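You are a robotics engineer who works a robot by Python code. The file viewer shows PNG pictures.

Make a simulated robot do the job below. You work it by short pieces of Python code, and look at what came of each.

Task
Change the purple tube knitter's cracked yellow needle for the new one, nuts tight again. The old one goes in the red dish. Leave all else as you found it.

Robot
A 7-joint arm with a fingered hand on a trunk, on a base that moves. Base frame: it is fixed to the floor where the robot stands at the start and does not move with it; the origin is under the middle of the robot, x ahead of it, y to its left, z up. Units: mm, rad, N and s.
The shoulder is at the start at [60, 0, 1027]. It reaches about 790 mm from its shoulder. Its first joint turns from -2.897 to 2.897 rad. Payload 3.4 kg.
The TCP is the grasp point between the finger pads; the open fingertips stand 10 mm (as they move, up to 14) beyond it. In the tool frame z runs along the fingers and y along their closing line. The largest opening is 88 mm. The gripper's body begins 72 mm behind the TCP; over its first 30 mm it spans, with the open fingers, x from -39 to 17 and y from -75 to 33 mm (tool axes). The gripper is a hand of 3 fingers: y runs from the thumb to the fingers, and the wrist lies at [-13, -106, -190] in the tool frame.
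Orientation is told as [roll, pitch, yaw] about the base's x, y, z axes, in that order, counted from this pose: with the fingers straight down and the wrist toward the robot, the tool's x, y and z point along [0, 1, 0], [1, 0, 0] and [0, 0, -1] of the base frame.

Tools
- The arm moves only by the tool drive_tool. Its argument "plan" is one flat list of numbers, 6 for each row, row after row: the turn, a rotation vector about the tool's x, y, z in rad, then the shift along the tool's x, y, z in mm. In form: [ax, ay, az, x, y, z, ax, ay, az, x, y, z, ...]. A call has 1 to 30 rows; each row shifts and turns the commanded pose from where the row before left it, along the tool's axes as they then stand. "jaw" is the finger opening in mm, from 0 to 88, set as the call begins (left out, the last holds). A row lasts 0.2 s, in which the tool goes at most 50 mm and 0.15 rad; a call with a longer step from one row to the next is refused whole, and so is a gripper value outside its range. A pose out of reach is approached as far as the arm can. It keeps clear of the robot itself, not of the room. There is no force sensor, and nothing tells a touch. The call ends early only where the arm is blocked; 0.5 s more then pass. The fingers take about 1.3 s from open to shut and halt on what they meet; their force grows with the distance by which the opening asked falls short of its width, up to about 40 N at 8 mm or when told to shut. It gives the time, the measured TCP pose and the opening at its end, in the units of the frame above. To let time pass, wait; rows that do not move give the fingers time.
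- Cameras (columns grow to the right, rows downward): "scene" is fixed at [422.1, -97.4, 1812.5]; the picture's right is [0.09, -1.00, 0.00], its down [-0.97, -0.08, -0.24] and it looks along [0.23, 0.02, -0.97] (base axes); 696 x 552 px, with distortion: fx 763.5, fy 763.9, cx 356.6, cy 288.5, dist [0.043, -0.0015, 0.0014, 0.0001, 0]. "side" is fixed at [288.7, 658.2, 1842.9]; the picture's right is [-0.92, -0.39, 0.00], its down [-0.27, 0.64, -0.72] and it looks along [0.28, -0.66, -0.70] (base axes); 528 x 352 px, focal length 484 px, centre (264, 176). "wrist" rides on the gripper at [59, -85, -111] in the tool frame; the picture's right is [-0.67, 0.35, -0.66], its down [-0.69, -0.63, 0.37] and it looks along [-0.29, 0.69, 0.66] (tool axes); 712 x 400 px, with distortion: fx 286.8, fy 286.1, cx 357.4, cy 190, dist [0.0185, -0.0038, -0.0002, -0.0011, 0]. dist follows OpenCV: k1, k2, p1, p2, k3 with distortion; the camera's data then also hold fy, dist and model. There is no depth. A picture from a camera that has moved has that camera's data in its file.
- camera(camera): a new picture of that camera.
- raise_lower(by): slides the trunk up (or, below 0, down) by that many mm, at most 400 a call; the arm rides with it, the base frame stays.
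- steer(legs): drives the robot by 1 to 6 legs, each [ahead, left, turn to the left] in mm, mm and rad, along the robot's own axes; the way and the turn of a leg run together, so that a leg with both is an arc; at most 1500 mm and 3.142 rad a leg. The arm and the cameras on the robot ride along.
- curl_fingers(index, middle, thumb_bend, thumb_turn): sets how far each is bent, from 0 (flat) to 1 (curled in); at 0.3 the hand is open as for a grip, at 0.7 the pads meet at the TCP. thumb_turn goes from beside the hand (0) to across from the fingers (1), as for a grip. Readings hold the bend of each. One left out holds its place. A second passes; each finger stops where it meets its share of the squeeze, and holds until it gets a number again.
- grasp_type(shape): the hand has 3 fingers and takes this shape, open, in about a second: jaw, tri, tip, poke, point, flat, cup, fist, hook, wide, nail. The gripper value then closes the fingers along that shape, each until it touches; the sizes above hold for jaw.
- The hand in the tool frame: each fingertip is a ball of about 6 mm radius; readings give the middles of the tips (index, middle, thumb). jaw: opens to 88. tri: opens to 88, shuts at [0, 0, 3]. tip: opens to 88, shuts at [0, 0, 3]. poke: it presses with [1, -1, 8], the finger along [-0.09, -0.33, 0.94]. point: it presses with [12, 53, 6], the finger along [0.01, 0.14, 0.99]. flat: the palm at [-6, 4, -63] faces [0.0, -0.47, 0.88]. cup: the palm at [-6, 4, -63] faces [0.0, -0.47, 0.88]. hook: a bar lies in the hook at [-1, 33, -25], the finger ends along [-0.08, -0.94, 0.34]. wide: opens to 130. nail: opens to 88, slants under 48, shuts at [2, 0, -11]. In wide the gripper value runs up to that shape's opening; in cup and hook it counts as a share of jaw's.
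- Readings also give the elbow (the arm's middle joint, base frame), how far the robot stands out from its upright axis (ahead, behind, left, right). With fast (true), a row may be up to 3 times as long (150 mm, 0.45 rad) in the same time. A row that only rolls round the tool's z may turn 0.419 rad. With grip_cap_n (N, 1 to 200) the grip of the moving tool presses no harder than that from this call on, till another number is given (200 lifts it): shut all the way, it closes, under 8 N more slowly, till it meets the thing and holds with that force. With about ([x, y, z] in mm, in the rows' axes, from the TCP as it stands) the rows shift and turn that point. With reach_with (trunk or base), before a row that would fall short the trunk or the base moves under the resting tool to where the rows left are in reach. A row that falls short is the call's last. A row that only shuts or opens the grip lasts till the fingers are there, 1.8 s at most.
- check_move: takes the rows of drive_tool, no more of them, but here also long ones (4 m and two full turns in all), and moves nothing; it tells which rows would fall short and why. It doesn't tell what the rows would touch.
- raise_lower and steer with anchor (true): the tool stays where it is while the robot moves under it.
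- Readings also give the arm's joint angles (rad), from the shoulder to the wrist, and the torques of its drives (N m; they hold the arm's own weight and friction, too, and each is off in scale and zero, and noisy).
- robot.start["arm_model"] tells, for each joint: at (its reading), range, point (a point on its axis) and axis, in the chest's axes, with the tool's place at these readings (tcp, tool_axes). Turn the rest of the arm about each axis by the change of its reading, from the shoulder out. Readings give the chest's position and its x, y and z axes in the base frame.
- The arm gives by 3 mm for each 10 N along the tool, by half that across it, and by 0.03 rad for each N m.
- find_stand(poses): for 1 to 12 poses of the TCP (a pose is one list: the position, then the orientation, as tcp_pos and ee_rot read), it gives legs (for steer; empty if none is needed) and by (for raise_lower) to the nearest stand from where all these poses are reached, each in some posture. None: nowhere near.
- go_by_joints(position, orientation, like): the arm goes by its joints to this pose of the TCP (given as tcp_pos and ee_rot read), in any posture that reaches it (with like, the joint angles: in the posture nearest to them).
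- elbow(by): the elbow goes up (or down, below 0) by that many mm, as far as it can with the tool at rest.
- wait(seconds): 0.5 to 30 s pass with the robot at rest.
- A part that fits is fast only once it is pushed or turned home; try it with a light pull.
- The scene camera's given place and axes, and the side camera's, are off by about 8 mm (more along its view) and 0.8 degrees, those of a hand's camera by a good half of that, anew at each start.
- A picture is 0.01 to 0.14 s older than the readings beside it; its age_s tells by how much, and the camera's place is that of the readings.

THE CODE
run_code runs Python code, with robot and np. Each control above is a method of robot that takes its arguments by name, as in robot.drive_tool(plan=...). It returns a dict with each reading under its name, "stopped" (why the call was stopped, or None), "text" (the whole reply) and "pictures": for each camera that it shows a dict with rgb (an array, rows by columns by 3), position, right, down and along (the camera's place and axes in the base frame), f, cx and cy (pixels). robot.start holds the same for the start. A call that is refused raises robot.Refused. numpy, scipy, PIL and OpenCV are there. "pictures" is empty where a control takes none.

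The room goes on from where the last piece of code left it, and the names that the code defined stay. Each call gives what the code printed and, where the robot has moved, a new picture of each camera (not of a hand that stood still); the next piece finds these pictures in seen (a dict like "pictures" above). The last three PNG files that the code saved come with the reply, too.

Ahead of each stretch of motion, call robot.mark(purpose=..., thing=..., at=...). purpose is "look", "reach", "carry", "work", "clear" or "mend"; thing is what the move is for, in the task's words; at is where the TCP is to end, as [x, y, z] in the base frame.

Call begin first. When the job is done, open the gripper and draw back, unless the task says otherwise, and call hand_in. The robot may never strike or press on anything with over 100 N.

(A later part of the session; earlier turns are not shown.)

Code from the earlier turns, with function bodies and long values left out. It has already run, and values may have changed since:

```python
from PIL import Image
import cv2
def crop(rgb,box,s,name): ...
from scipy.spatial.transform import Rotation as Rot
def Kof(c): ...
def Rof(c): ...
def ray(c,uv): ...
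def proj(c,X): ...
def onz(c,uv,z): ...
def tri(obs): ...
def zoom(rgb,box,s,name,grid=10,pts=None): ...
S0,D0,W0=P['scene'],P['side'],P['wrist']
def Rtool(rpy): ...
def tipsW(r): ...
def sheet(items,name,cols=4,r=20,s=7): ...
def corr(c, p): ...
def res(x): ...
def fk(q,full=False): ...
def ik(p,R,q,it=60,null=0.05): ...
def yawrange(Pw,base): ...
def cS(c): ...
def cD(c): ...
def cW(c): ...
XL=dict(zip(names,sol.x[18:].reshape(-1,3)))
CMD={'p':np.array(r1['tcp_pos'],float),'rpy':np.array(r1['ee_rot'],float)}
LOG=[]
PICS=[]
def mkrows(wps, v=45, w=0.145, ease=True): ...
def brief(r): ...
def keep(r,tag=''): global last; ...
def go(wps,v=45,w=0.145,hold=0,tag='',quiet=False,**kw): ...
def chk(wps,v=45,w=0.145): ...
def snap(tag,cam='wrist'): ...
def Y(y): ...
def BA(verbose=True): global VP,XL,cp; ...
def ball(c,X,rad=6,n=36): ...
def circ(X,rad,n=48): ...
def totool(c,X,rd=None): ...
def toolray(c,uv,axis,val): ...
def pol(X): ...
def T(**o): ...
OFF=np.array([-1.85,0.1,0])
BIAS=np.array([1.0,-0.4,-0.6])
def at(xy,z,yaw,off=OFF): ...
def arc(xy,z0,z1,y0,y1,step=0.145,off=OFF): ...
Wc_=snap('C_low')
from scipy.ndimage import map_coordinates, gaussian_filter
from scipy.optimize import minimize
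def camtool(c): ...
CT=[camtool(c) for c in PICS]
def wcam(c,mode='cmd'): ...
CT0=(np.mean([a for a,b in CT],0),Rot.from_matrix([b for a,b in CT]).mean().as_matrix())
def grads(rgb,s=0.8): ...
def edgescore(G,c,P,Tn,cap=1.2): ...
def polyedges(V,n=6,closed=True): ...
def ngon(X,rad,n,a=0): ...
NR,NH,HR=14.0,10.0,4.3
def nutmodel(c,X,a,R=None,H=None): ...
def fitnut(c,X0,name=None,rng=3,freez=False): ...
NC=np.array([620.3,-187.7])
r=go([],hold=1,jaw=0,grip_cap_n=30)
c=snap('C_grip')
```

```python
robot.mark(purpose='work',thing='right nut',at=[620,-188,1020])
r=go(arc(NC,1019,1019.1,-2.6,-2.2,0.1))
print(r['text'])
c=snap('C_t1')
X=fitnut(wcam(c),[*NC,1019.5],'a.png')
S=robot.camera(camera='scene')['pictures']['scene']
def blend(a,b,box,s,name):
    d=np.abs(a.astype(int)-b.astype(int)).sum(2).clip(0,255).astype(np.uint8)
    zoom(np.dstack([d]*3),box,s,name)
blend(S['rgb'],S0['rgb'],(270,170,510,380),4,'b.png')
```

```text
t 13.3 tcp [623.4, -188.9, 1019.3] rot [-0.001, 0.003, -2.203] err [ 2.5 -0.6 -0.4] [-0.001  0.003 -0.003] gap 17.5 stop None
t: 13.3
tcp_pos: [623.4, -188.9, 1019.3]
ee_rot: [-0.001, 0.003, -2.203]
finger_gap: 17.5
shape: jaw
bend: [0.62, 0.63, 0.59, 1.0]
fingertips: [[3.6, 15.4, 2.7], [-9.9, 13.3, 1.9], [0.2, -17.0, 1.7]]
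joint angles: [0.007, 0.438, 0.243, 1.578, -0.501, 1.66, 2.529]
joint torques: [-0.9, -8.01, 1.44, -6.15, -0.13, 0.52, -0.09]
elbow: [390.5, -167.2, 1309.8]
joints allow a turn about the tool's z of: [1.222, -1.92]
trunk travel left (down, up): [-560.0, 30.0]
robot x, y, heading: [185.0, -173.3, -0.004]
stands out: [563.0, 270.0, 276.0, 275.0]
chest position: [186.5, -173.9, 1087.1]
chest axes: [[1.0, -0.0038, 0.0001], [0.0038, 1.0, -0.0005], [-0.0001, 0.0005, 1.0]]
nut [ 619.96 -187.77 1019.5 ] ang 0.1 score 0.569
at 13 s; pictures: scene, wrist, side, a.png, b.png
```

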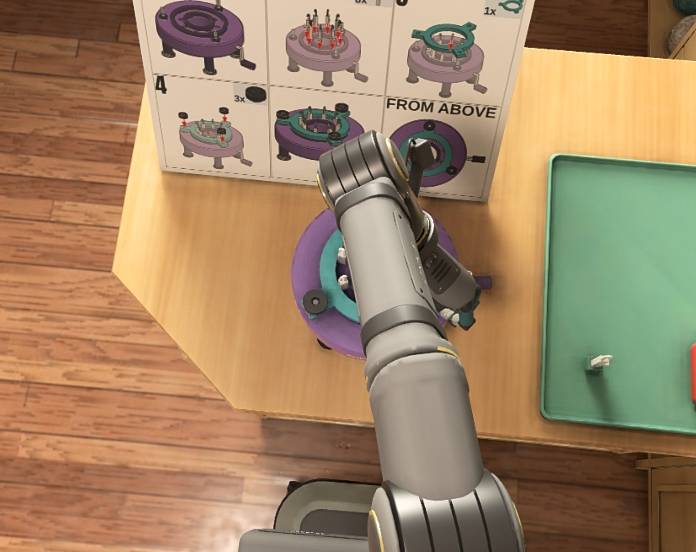

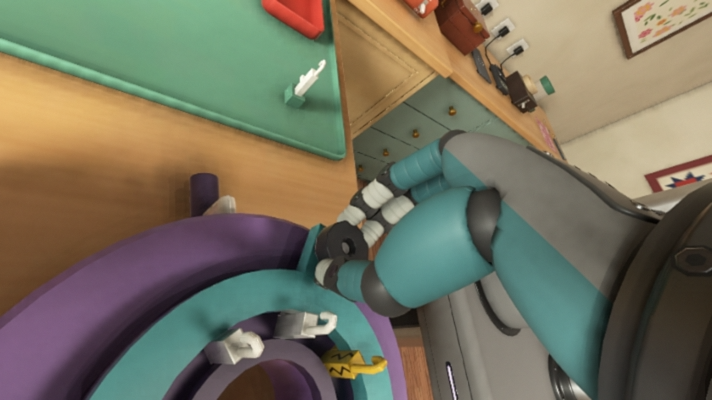

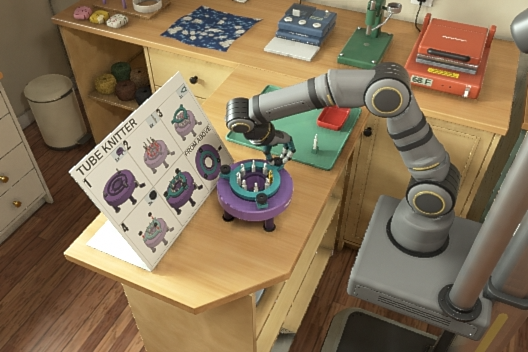

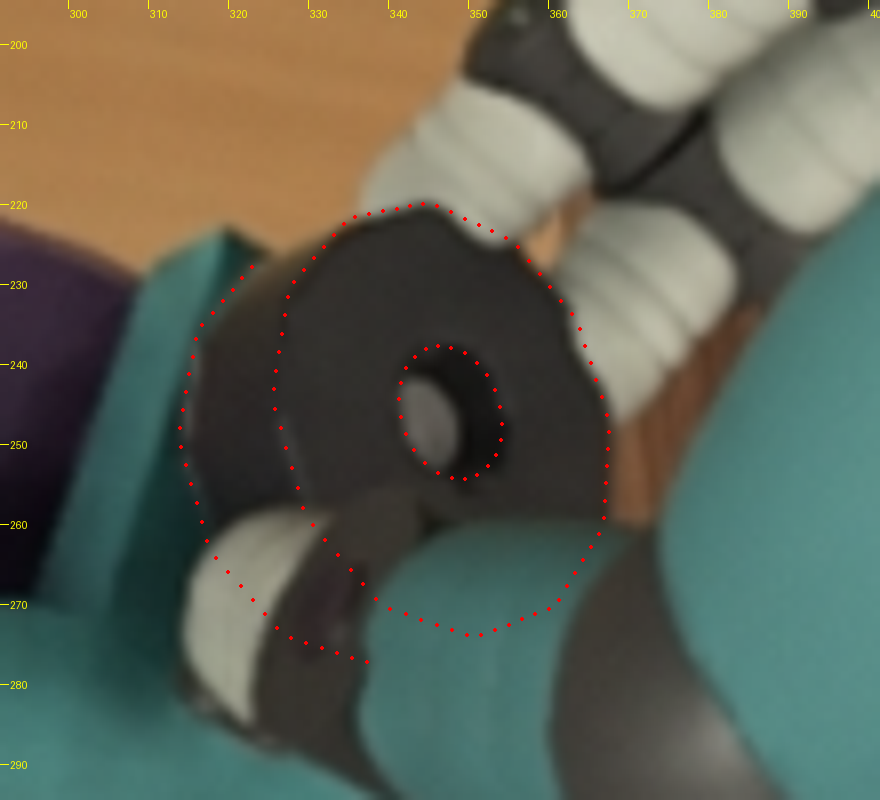

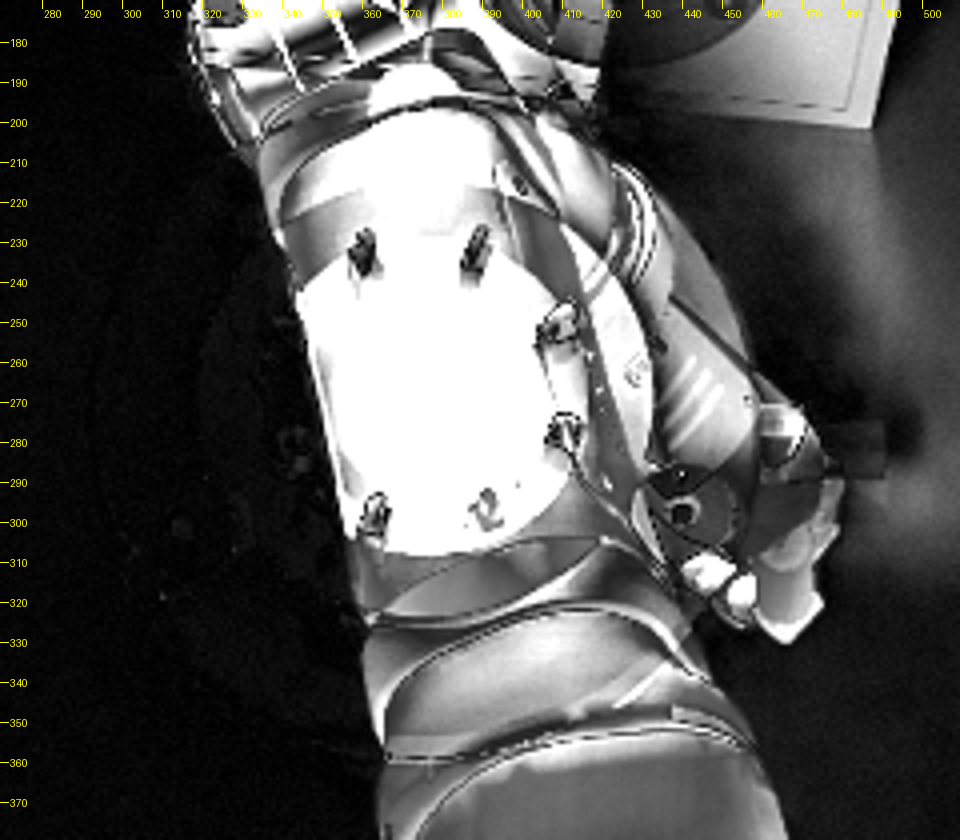

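```python
NC=np.array([619.8,-187.6])
r=go(arc(NC,1019.1,1020,-2.2,0.4,0.145))
print(r['text'])
c=snap('C_t2')
X=fitnut(wcam(c),[*NC,1020],'a.png')
zoom(c['rgb'],(250,170,420,340),6,'b.png')
```

```text
t 17.4 tcp [619.0, -185.8, 1019.5] rot [-0.006, -0.006, 0.399] err [ 1.  -0.3 -1.1] [-0.006 -0.006 -0.001] gap 16.7 stop None
t: 17.4
tcp_pos: [619.0, -185.8, 1019.5]
ee_rot: [-0.006, -0.006, 0.399]
finger_gap: 16.7
shape: jaw
bend: [0.62, 0.62, 0.6, 1.0]
fingertips: [[6.3, 15.5, 2.3], [-10.4, 14.9, 2.8], [-0.9, -15.3, 2.1]]
joint angles: [-0.504, -0.143, -0.691, 2.253, 0.555, 0.51, -1.03]
joint torques: [-1.8, -2.71, 1.82, -5.98, 0.4, 0.73, 0.09]
elbow: [249.6, -201.0, 1348.9]
joints allow a turn about the tool's z of: [0.175, -3.142]
trunk travel left (down, up): [-560.0, 30.0]
robot x, y, heading: [185.0, -173.3, -0.004]
stands out: [483.0, 270.0, 276.0, 275.0]
chest position: [186.8, -174.4, 1087.1]
chest axes: [[1.0, -0.0037, -0.0002], [0.0037, 1.0, 0.0], [0.0002, 0.0, 1.0]]
nut [ 622.55 -188.45 1020.  ] ang 11.7 score 0.552
at 17 s; pictures: scene, wrist, side, a.png, b.png
```

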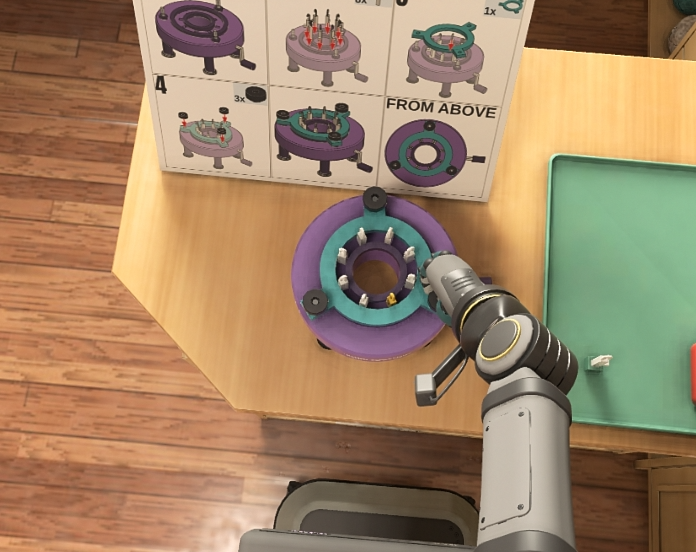

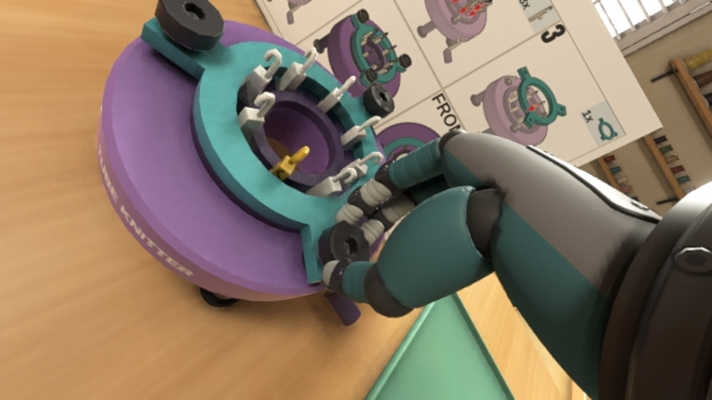

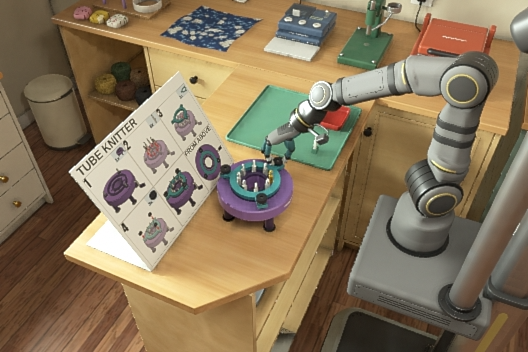

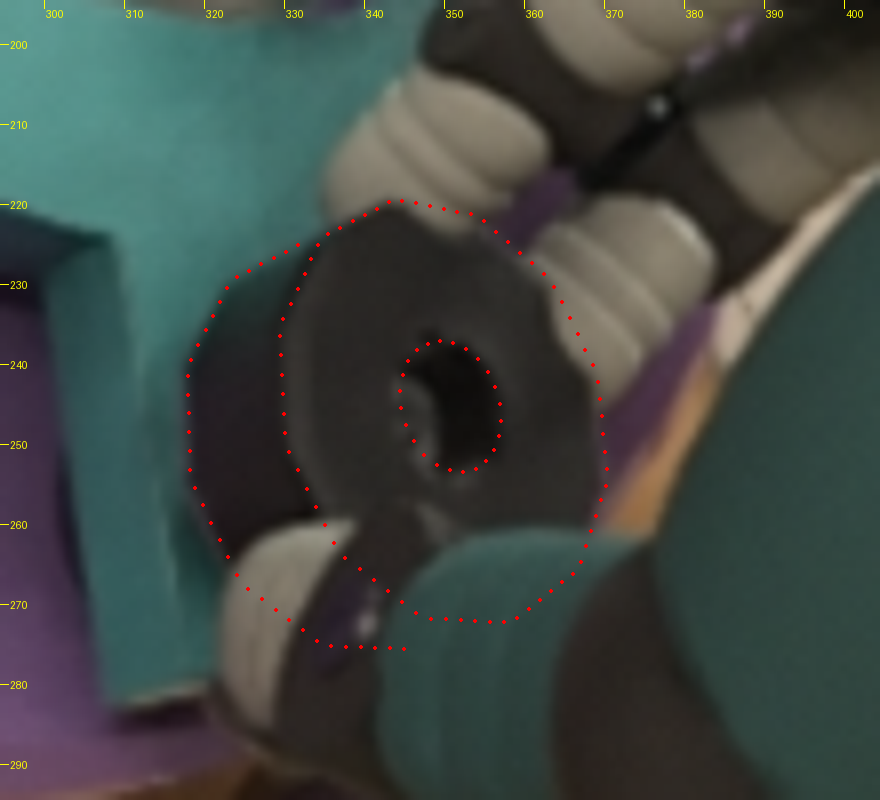

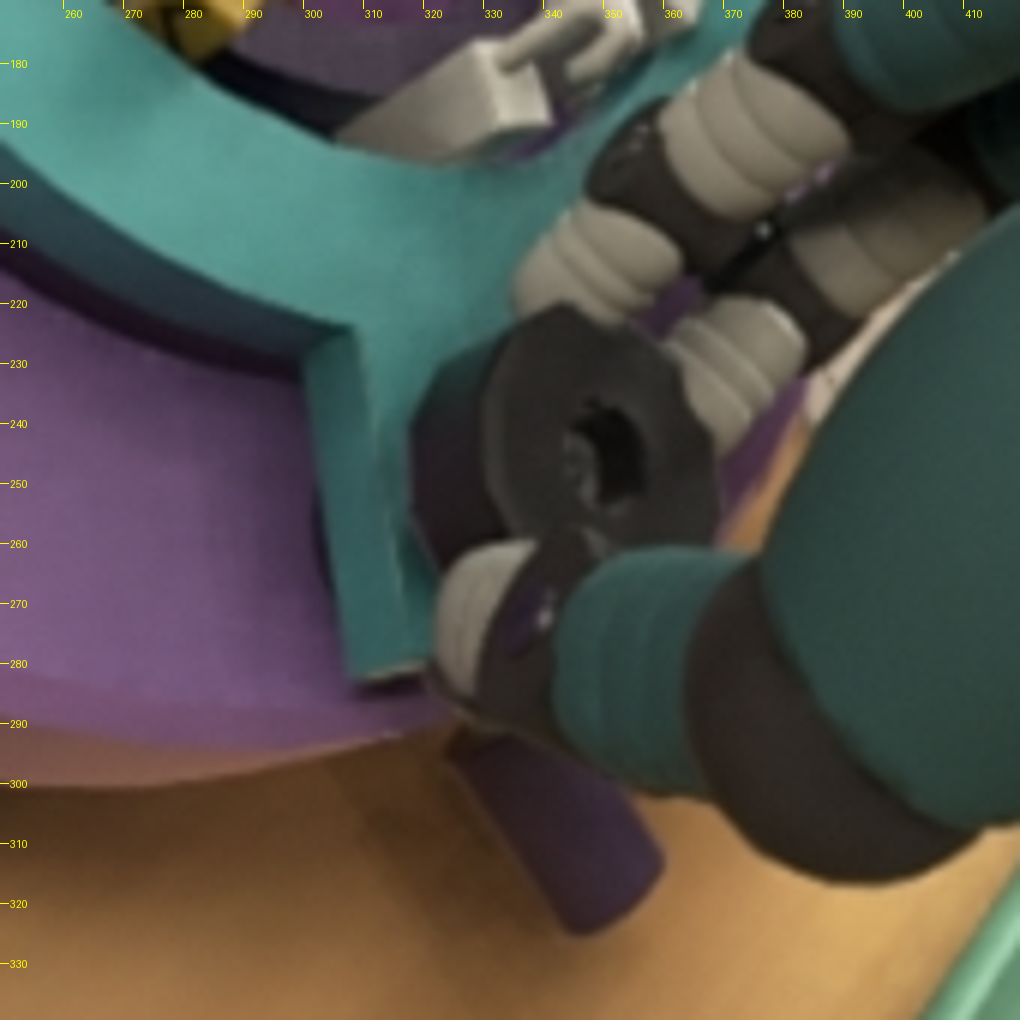

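```python
S=seen['scene']
blend(S['rgb'],S0['rgb'],(270,170,510,380),4,'b.png')
def shift(a,b,ctr,r=14):
    u,v=int(ctr[0]),int(ctr[1]); A=cv2.cvtColor(a,cv2.COLOR_RGB2GRAY).astype(np.float32)[v-r:v+r,u-r:u+r]; B=cv2.cvtColor(b,cv2.COLOR_RGB2GRAY).astype(np.float32)[v-r:v+r,u-r:u+r]
    M=np.eye(2,3,dtype=np.float32)
    try: cc,M=cv2.findTransformECC(A,B,M,cv2.MOTION_TRANSLATION,(3,100,1e-5),None,3)
    except Exception as e: return None
    return np.round(M[:,2],2),round(cc,3)
for p in [(374,198),(315,301),(342,255),(343,283),(362,237),(364,300),(392,299),(323,343),(598,362)]: print(p,shift(S0['rgb'],S['rgb'],p,16))
c=PICS[-1]
for k in 'AB': fitnut(cW(c),XL[k]); 
zoom(c['rgb'],(130,0,410,240),4,'a.png',pts=proj(cW(c),[XL[k] for k in ('A','B','lugC2')]))
```

```text
(374, 198) (array([0.59, 0.36], dtype=float32), 0.99)
(315, 301) (array([-0.11, -0.07], dtype=float32), 0.985)
(342, 255) (array([0.19, 0.08], dtype=float32), 0.995)
(343, 283) (array([-0.05,  0.12], dtype=float32), 0.996)
(362, 237) (array([0.37, 0.2 ], dtype=float32), 0.99)
(364, 300) (array([-0.05,  0.33], dtype=float32), 0.983)
(392, 299) (array([-0.2 ,  0.45], dtype=float32), 0.946)
(323, 343) (array([-0.26,  0.06], dtype=float32), 0.923)
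(598, 362) (array([ 0.01, -0.16], dtype=float32), 0.991)
nut [ 731.64 -109.43 1018.93] ang 9.1 score 0.785
nut [ 607.32  -52.56 1018.97] ang 12.7 score 0.612
at 17 s; pictures: b.png, a.png
```

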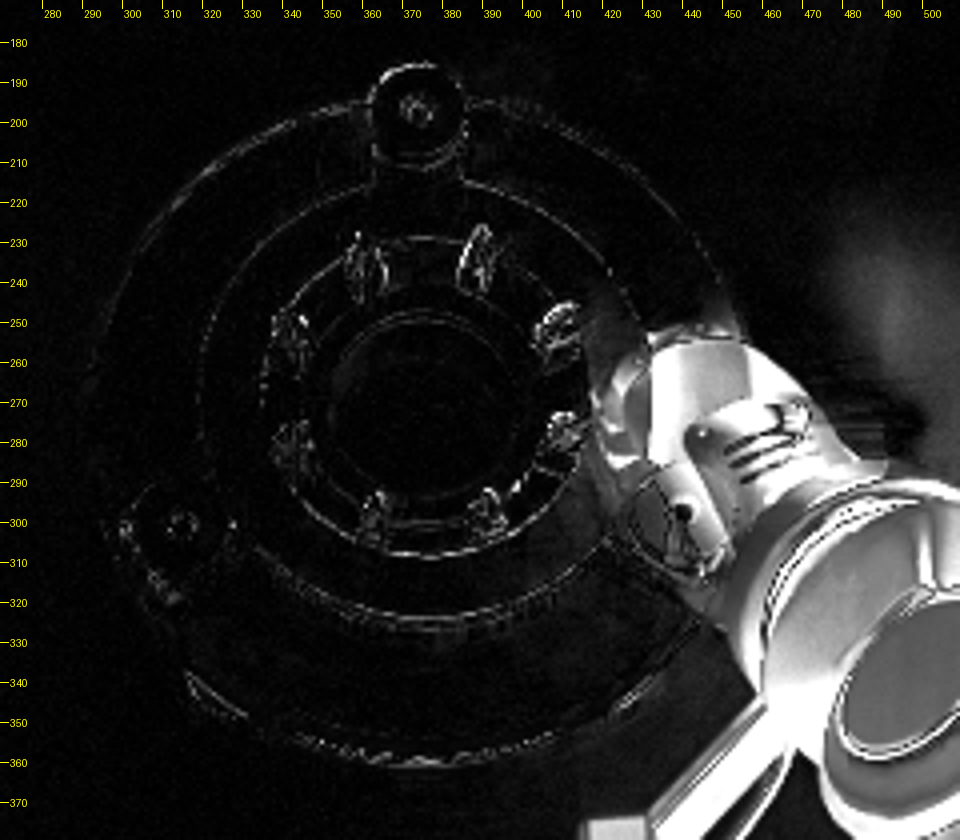

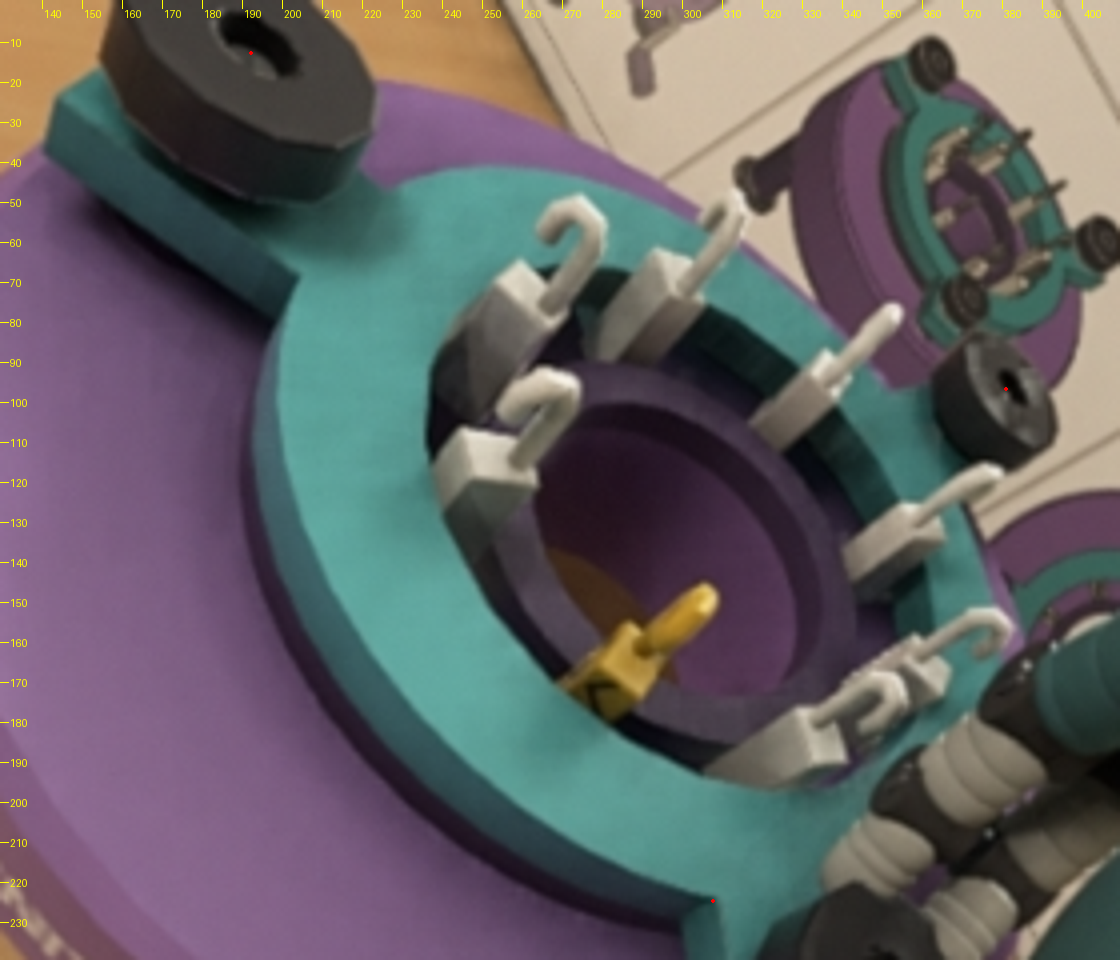

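```python
def drive(rows,pts,tag='',quiet=False,**kw):
    for i in range(0,len(rows),30):
        r=robot.drive_tool(plan=[float(x) for x in np.ravel(rows[i:i+30])],**kw)
        e=pts[min(i+30,len(rows))]; CMD['p']=e[:3].copy(); CMD['rpy']=e[3:].copy()
        keep(r,tag)
        if r['stopped']:
            print(r['text']); raise RuntimeError('stopped')
    if not quiet: brief(r)
    return r
def torows(pts):
    rows=[]
    for a,b in zip(pts[:-1],pts[1:]):
        Ra,Rb=Rtool(a[3:]),Rtool(b[3:])
        rows.append(np.r_[Rot.from_matrix(Ra.T@Rb).as_rotvec(),Ra.T@(b[:3]-a[:3])])
    return rows
def cur(): return np.r_[CMD['p'],CMD['rpy']]
def P6(wp): return np.r_[wp[0],wp[1]]
def swingback(xy,zup,yaw,zdown=None,jaw=36):
    a=cur(); pts=[a,a.copy()]
    b=P6(at(xy,zup,a[5],off=np.zeros(3))); pts+=[b]
    n=int(np.ceil(abs(yaw-a[5])/0.33))
    for i in range(1,n+1):
        e=b.copy(); e[5]=a[5]+(yaw-a[5])*i/n; pts.append(e)
    pts.append(P6(at(xy,zup,yaw)))
    if zdown is not None: pts+=[P6(at(xy,(zup+zdown)/2,yaw)),P6(at(xy,zdown,yaw))]
    rows=torows(pts)
    for k in range(2,2+n): rows[k][[0,1,3,4,5]]=0
    return drive(rows,pts,jaw=jaw)
robot.mark(purpose='work',thing='right nut',at=[620,-188,1021])
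r=swingback(NC,1037,-2.6)
print(r['text'])
c=snap('C_low2')
for z in (1019,1021,1023): X=fitnut(wcam(c),[*NC,z],'a.png')
zoom(c['rgb'],(270,200,380,310),9,'b.png'); zoom(Wc_['rgb'],(270,200,380,310),9,'c.png')
```

```text
t 21.3 tcp [620.3, -189.3, 1037.1] rot [0.001, 0.003, -2.6] err [ 0.5 -0.6 -0.5] [0.001 0.003 0.   ] gap 36.2 stop None
t: 21.3
tcp_pos: [620.3, -189.3, 1037.1]
ee_rot: [0.001, 0.003, -2.6]
finger_gap: 36.2
shape: jaw
bend: [0.54, 0.54, 0.52, 1.0]
fingertips: [[5.0, 23.9, 4.2], [-9.2, 24.1, 3.0], [-0.2, -24.8, 1.1]]
joint angles: [0.073, 0.518, 0.26, 1.401, -0.347, 1.848, 2.801]
joint torques: [0.49, -7.94, 1.2, -5.76, -0.17, 0.36, -0.03]
elbow: [404.2, -178.1, 1296.2]
joints allow a turn about the tool's z of: [0.349, -2.443]
trunk travel left (down, up): [-560.0, 30.0]
robot x, y, heading: [185.0, -173.2, -0.004]
stands out: [573.0, 270.0, 276.0, 275.0]
chest position: [186.5, -173.8, 1087.3]
chest axes: [[1.0, -0.0036, 0.0001], [0.0036, 1.0, -0.0006], [-0.0001, 0.0006, 1.0]]
nut [ 619.42 -187.67 1019.  ] ang 4.5 score 0.705
nut [ 621.01 -187.75 1021.  ] ang 5.2 score 0.711
nut [ 622.44 -187.79 1023.  ] ang 5.9 score 0.702
at 21 s; pictures: scene, wrist, side, a.png, b.png, c.png
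```

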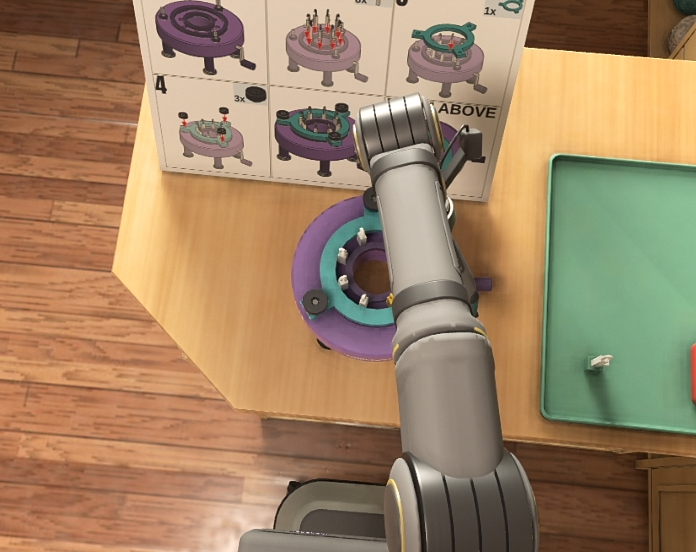

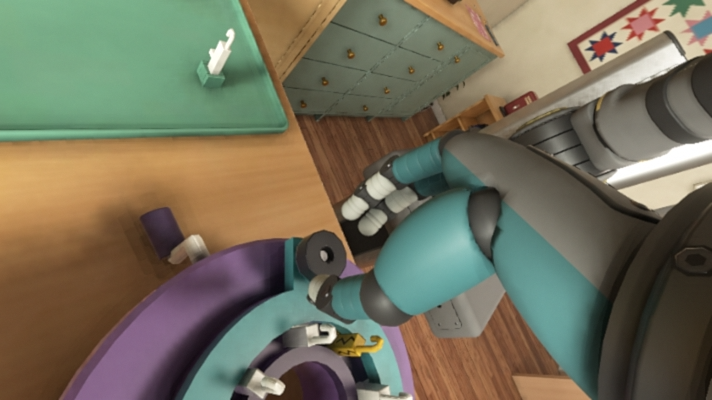

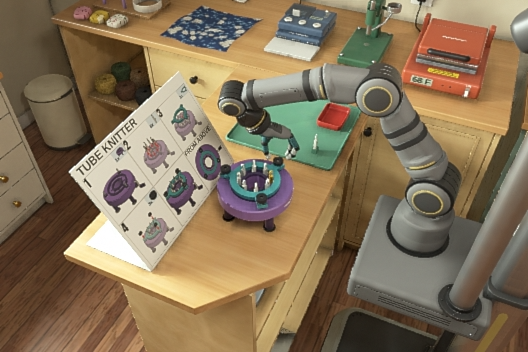

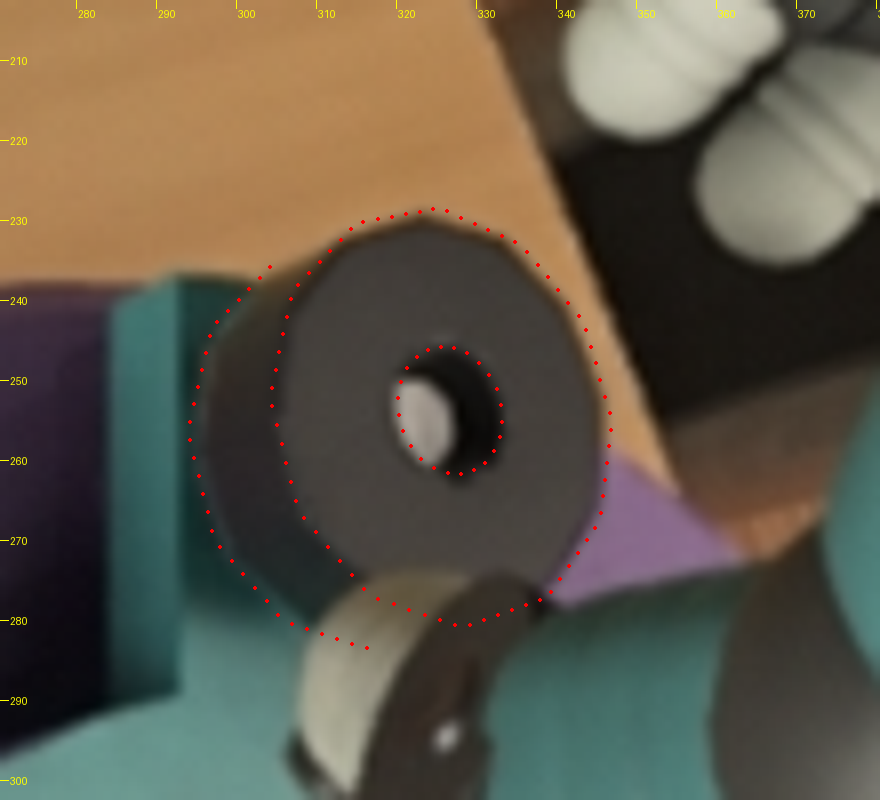

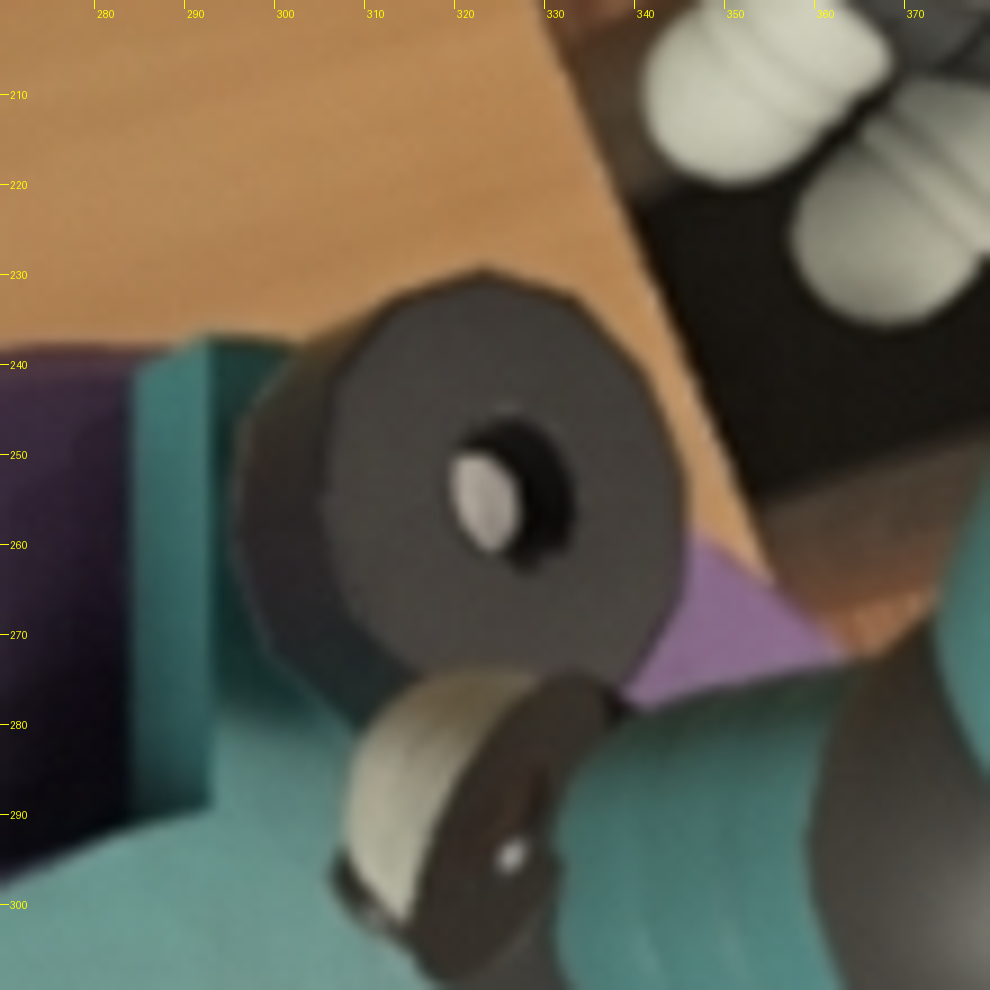

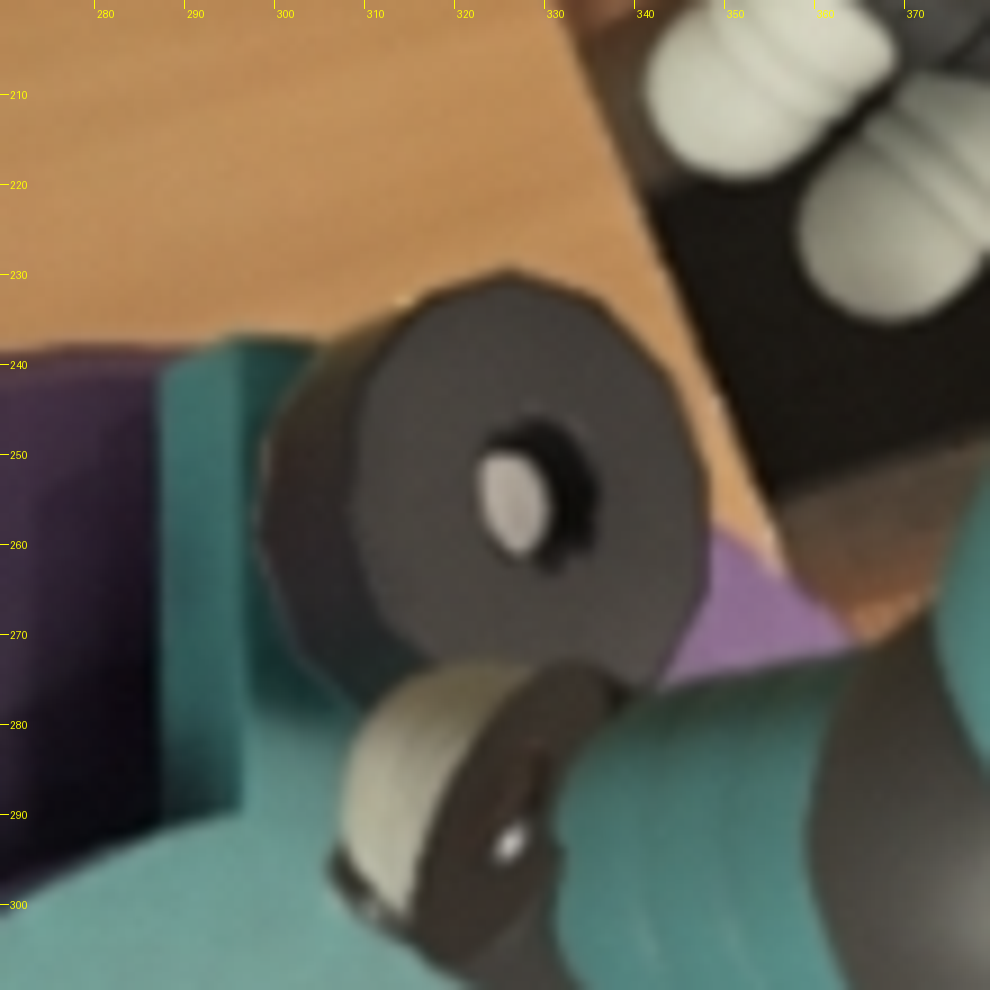

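```python
NC=np.array([620.0,-187.7])
r=go([at(NC,1019.5,-2.6)],v=10)
r=go([],hold=1,jaw=0,grip_cap_n=20); print(r['fingertips'])
c0=snap('C_g2')
r=go(arc(NC,1019.5,1020,-2.6,-0.2,0.145)+arc(NC,1020,1022.5,-0.2,0.4,0.145))
print(r['text'])
c=snap('C_t3')
zoom(c0['rgb'],(290,195,400,305),9,'a.png');zoom(c['rgb'],(290,195,400,305),9,'b.png')
```

```text
t 22.2 tcp [620.3, -188.7, 1021.4] rot [0.001, 0.002, -2.598] err [0.3 0.1 1.3] [0.001 0.002 0.002] gap 36.2 stop None
t 23.4 tcp [620.4, -188.7, 1021.4] rot [0.001, 0.004, -2.6] err [0.4 0.1 1.3] [0.001 0.004 0.   ] gap 18.4 stop None
[[5.6, 15.5, 4.1], [-9.3, 14.6, 3.2], [0.0, -16.9, 2.3]]
t 28.4 tcp [619.2, -185.8, 1021.8] rot [-0.004, 0.003, 0.402] err [ 1.  -0.2 -1.3] [-0.004  0.003  0.002] gap 16.1 stop None
t: 28.4
tcp_pos: [619.2, -185.8, 1021.8]
ee_rot: [-0.004, 0.003, 0.402]
finger_gap: 16.1
shape: jaw
bend: [0.61, 0.63, 0.61, 1.0]
fingertips: [[2.0, 15.6, 3.8], [-10.2, 14.0, 2.6], [0.2, -15.9, 1.6]]
joint angles: [-0.422, -0.129, -0.613, 2.241, 0.567, 0.531, -1.038]
joint torques: [-2.31, -4.25, 2.28, -7.98, 0.57, 0.32, 0.12]
elbow: [248.7, -195.1, 1349.1]
joints allow a turn about the tool's z of: [0.175, -3.142]
trunk travel left (down, up): [-560.0, 30.0]
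robot x, y, heading: [185.0, -173.2, -0.004]
stands out: [483.0, 270.0, 276.0, 275.0]
chest position: [186.5, -174.4, 1087.2]
chest axes: [[1.0, -0.0037, 0.0], [0.0037, 1.0, 0.0], [0.0, 0.0, 1.0]]
at 28 s; pictures: scene, wrist, side, a.png, b.png
```

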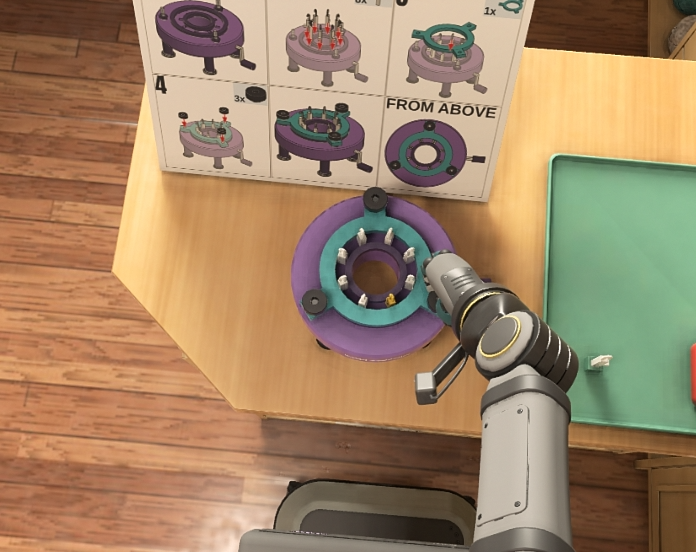

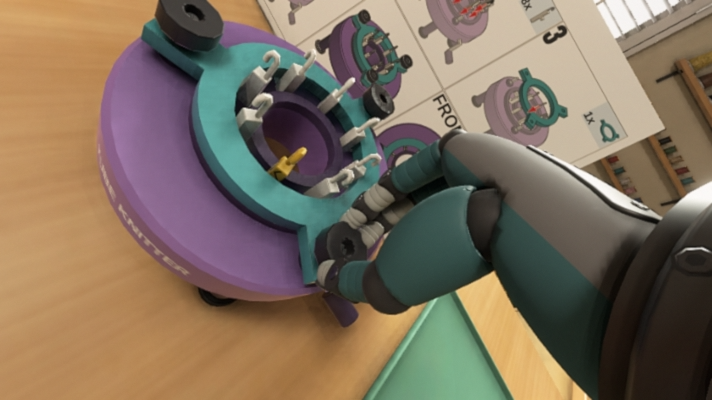

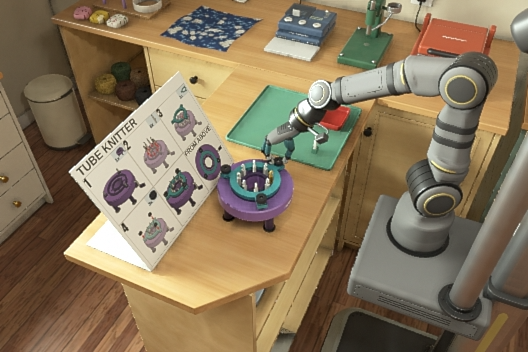

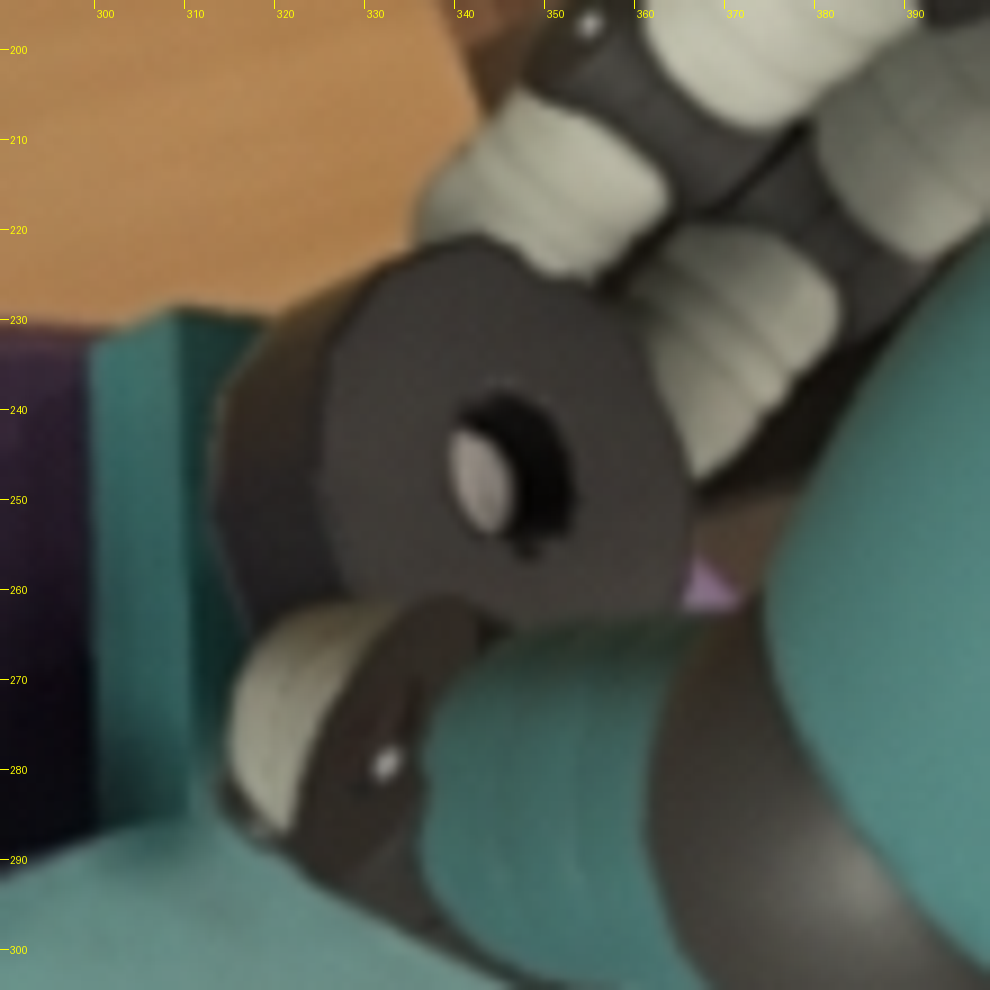

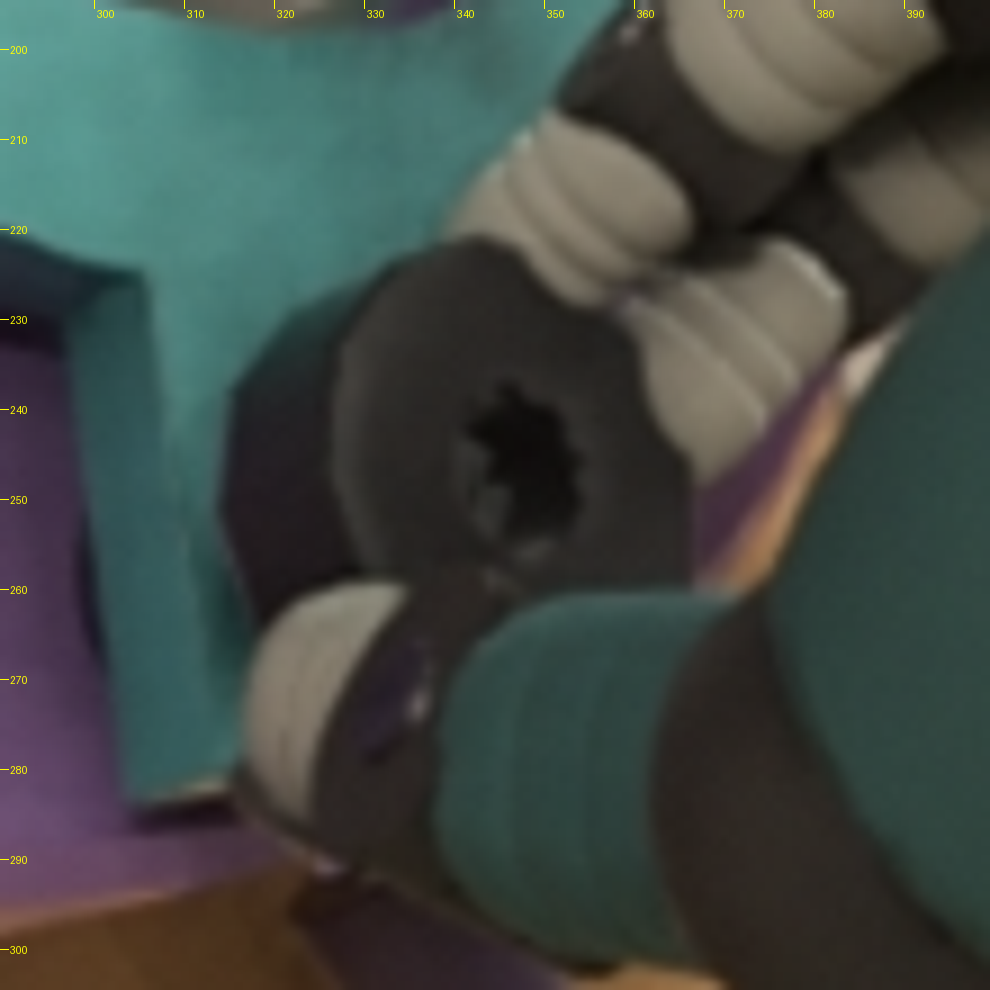

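```python
S3=seen['scene'];D3=seen['side']
def kshift(S,pts=[(374,198),(315,301),(342,255),(343,283),(362,237),(364,300),(323,343)],ref=None):
    for p in pts: print(p,shift((ref or S0)['rgb'],S['rgb'],p,16),end='; ')
    print()
kshift(S3)
cA=c
r=go([at(NC,1025.5,0.4)],v=1.5)
print(r['joint torques'],r['fingertips'])
c=snap('C_pull')
for p in [(347,246),(304,226),(190,20),(290,165),(220,298)]: print(p,shift(cA['rgb'],c['rgb'],p,14))
kshift(robot.camera(camera='scene')['pictures']['scene'])
zoom(c['rgb'],(290,195,400,305),9,'b.png')
```

```text
(374, 198) (array([0.85, 0.6 ], dtype=float32), 0.993); (315, 301) (array([-0.76, -0.12], dtype=float32), 0.978); (342, 255) (array([-0.02,  0.25], dtype=float32), 0.992); (343, 283) (array([-0.43,  0.34], dtype=float32), 0.967); (362, 237) (array([0.26, 0.59], dtype=float32), 0.993); (364, 300) (array([-0.81,  0.69], dtype=float32), 0.994); (323, 343) (array([-0.97,  0.17], dtype=float32), 0.964); 
t 29.3 tcp [619.5, -184.3, 1024.6] rot [0.001, 0.002, 0.401] err [ 1.3  1.3 -1.5] [0.001 0.002 0.001] gap 16.0 stop None
[-0.27, -4.96, 1.83, -9.9, 0.52, -0.19, 0.13] [[3.0, 15.3, 4.1], [-10.2, 14.0, 2.6], [0.1, -17.0, 2.7]]
(347, 246) (array([-0.81,  0.21], dtype=float32), 0.973)
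(304, 226) (array([-0.77,  0.65], dtype=float32), 0.997)
(190, 20) (array([-1.97,  3.15], dtype=float32), 0.992)
(290, 165) (array([-1.28,  0.79], dtype=float32), 0.991)
(220, 298) (array([1.02, 1.67], dtype=float32), 0.997)
(374, 198) (array([-0.13,  0.5 ], dtype=float32), 0.983); (315, 301) (array([-1.98, -0.19], dtype=float32), 0.962); (342, 255) (array([-1.08,  0.22], dtype=float32), 0.99); (343, 283) (array([-1.63,  0.23], dtype=float32), 0.986); (362, 237) (array([-0.91,  0.51], dtype=float32), 0.995); (364, 300) (array([-2.07,  0.49], dtype=float32), 0.959); (323, 343) (array([-1.09,  0.3 ], dtype=float32), 0.883);
at 29 s; pictures: scene, wrist, side, b.png
```

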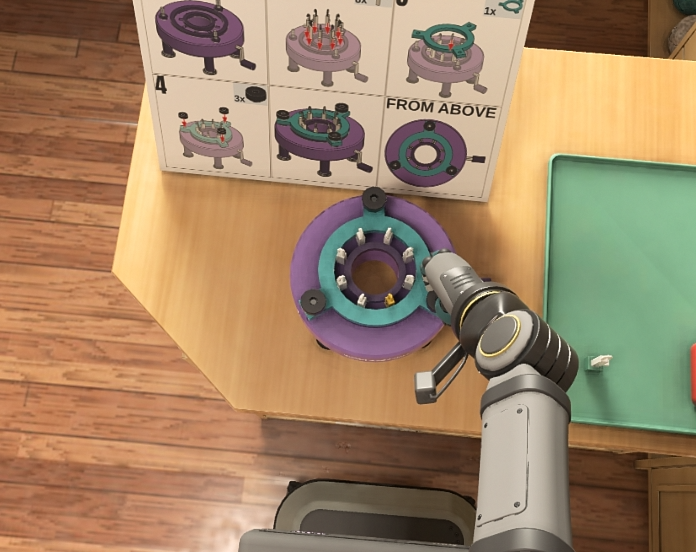

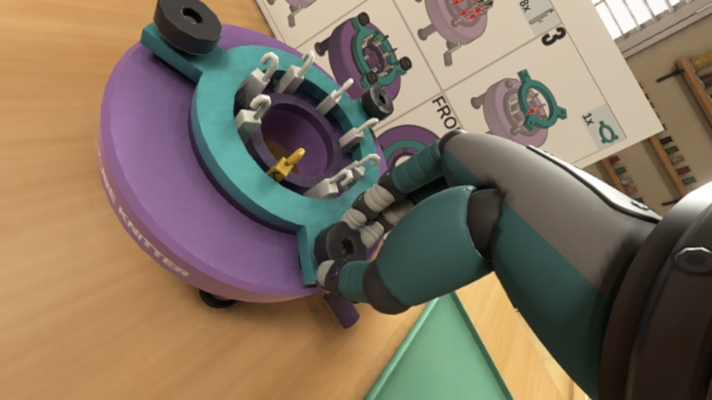

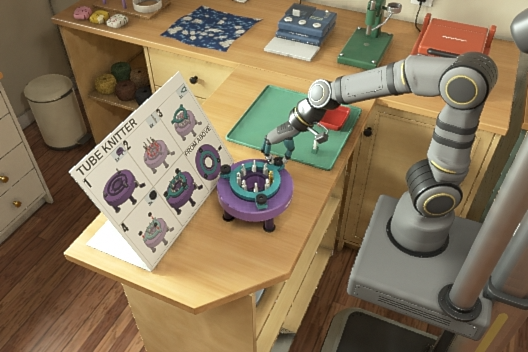

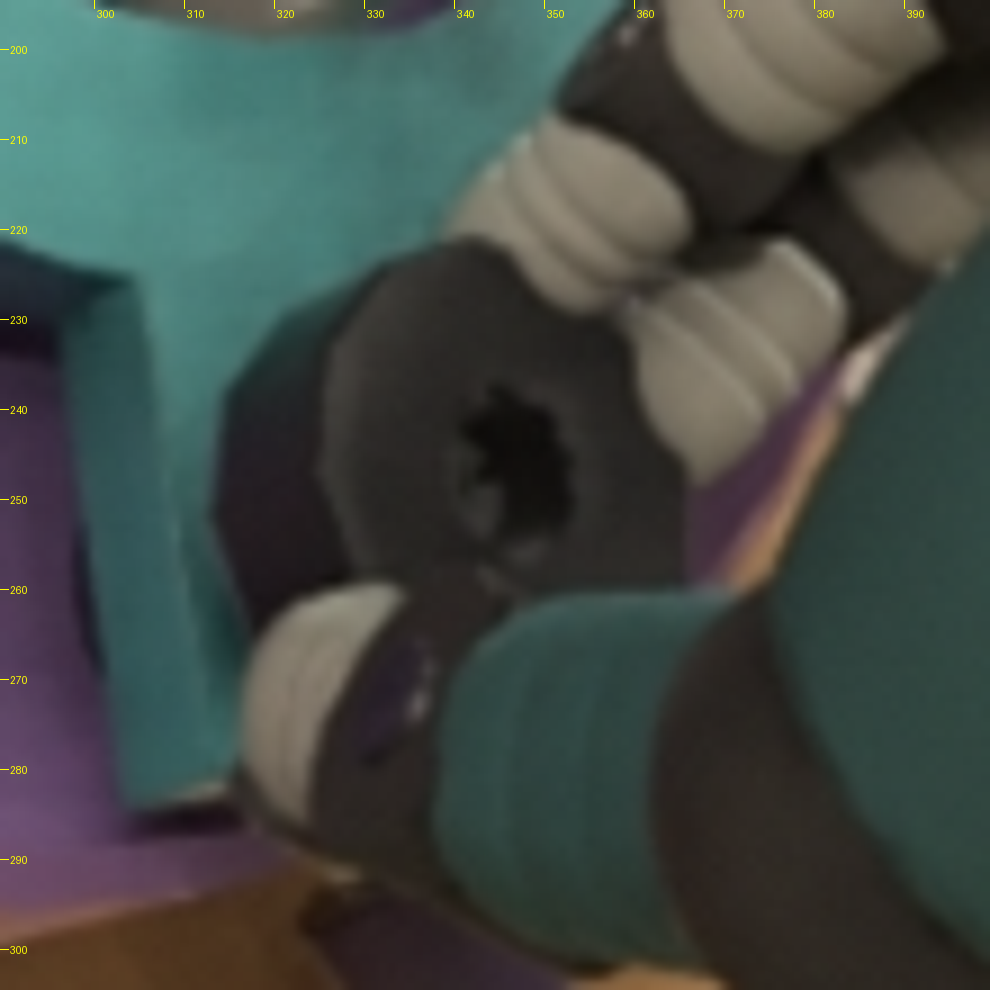

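```python
r=go([at(NC,1020,0.4)],v=2)
r=swingback(NC,1038,-2.6)
c=snap('C_low3')
S=robot.camera(camera='scene')['pictures']['scene']; kshift(S,[(315,301),(342,255),(343,283),(362,237),(364,300),(323,343)])
X=fitnut(wcam(c),[*NC,1020])
def strip(cs,name,box=(280,220,360,290),s=7):
    ims=[zoom(c['rgb'],box,s,None) for c in cs]; w,h=ims[0].size; n=2 if len(cs)<=4 else 3
    out=Image.new('RGB',(n*w,h*((len(cs)+n-1)//n)))
    for i,im in enumerate(ims): out.paste(im,((i%n)*w,(i//n)*h))
    out.save(name)
byt=lambda t:[c for c in PICS if c['tag']==t][-1]
strip([byt('C_low'),byt('C_low2'),byt('C_low3')],'a.png')
def relrise(c0,c1,pn=(332,243),pl=(291,262)):
    a=shift(c0['rgb'],c1['rgb'],pn,17); b=shift(c0['rgb'],c1['rgb'],(288,240),9);b2=shift(c0['rgb'],c1['rgb'],(288,288),12)
    print(a,b,b2)
relrise(byt('C_low'),byt('C_low2'));relrise(byt('C_low2'),byt('C_low3'))
```

```text
t 30.3 tcp [619.2, -186.0, 1020.9] rot [-0.001, -0.001, 0.401] err [ 1.  -0.4  0.3] [-0.001 -0.001  0.001] gap 16.0 stop None
t 34.2 tcp [620.7, -189.6, 1038.7] rot [0.001, -0.001, -2.605] err [ 0.7 -0.8  0.1] [ 0.001 -0.001 -0.005] gap 35.2 stop None
(315, 301) (array([-0.83, -0.15], dtype=float32), 0.966); (342, 255) (array([-0.01,  0.29], dtype=float32), 0.992); (343, 283) (array([-0.48,  0.37], dtype=float32), 0.963); (362, 237) (array([0.2 , 0.65], dtype=float32), 0.995); (364, 300) (array([-0.92,  0.75], dtype=float32), 0.991); (323, 343) (array([-1.11,  0.19], dtype=float32), 0.965); 
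nut [ 618.08 -187.04 1020.  ] ang 2.8 score 0.68
(array([-2.73, -0.16], dtype=float32), 0.973) (array([-3.3 , -0.08], dtype=float32), 0.968) (array([-3.63, -0.21], dtype=float32), 0.989)
(array([1.3 , 0.36], dtype=float32), 0.839) (array([2.07, 0.54], dtype=float32), 0.947) (array([ 2.31, -0.38], dtype=float32), 0.984)
at 34 s; pictures: scene, wrist, side, a.png
```

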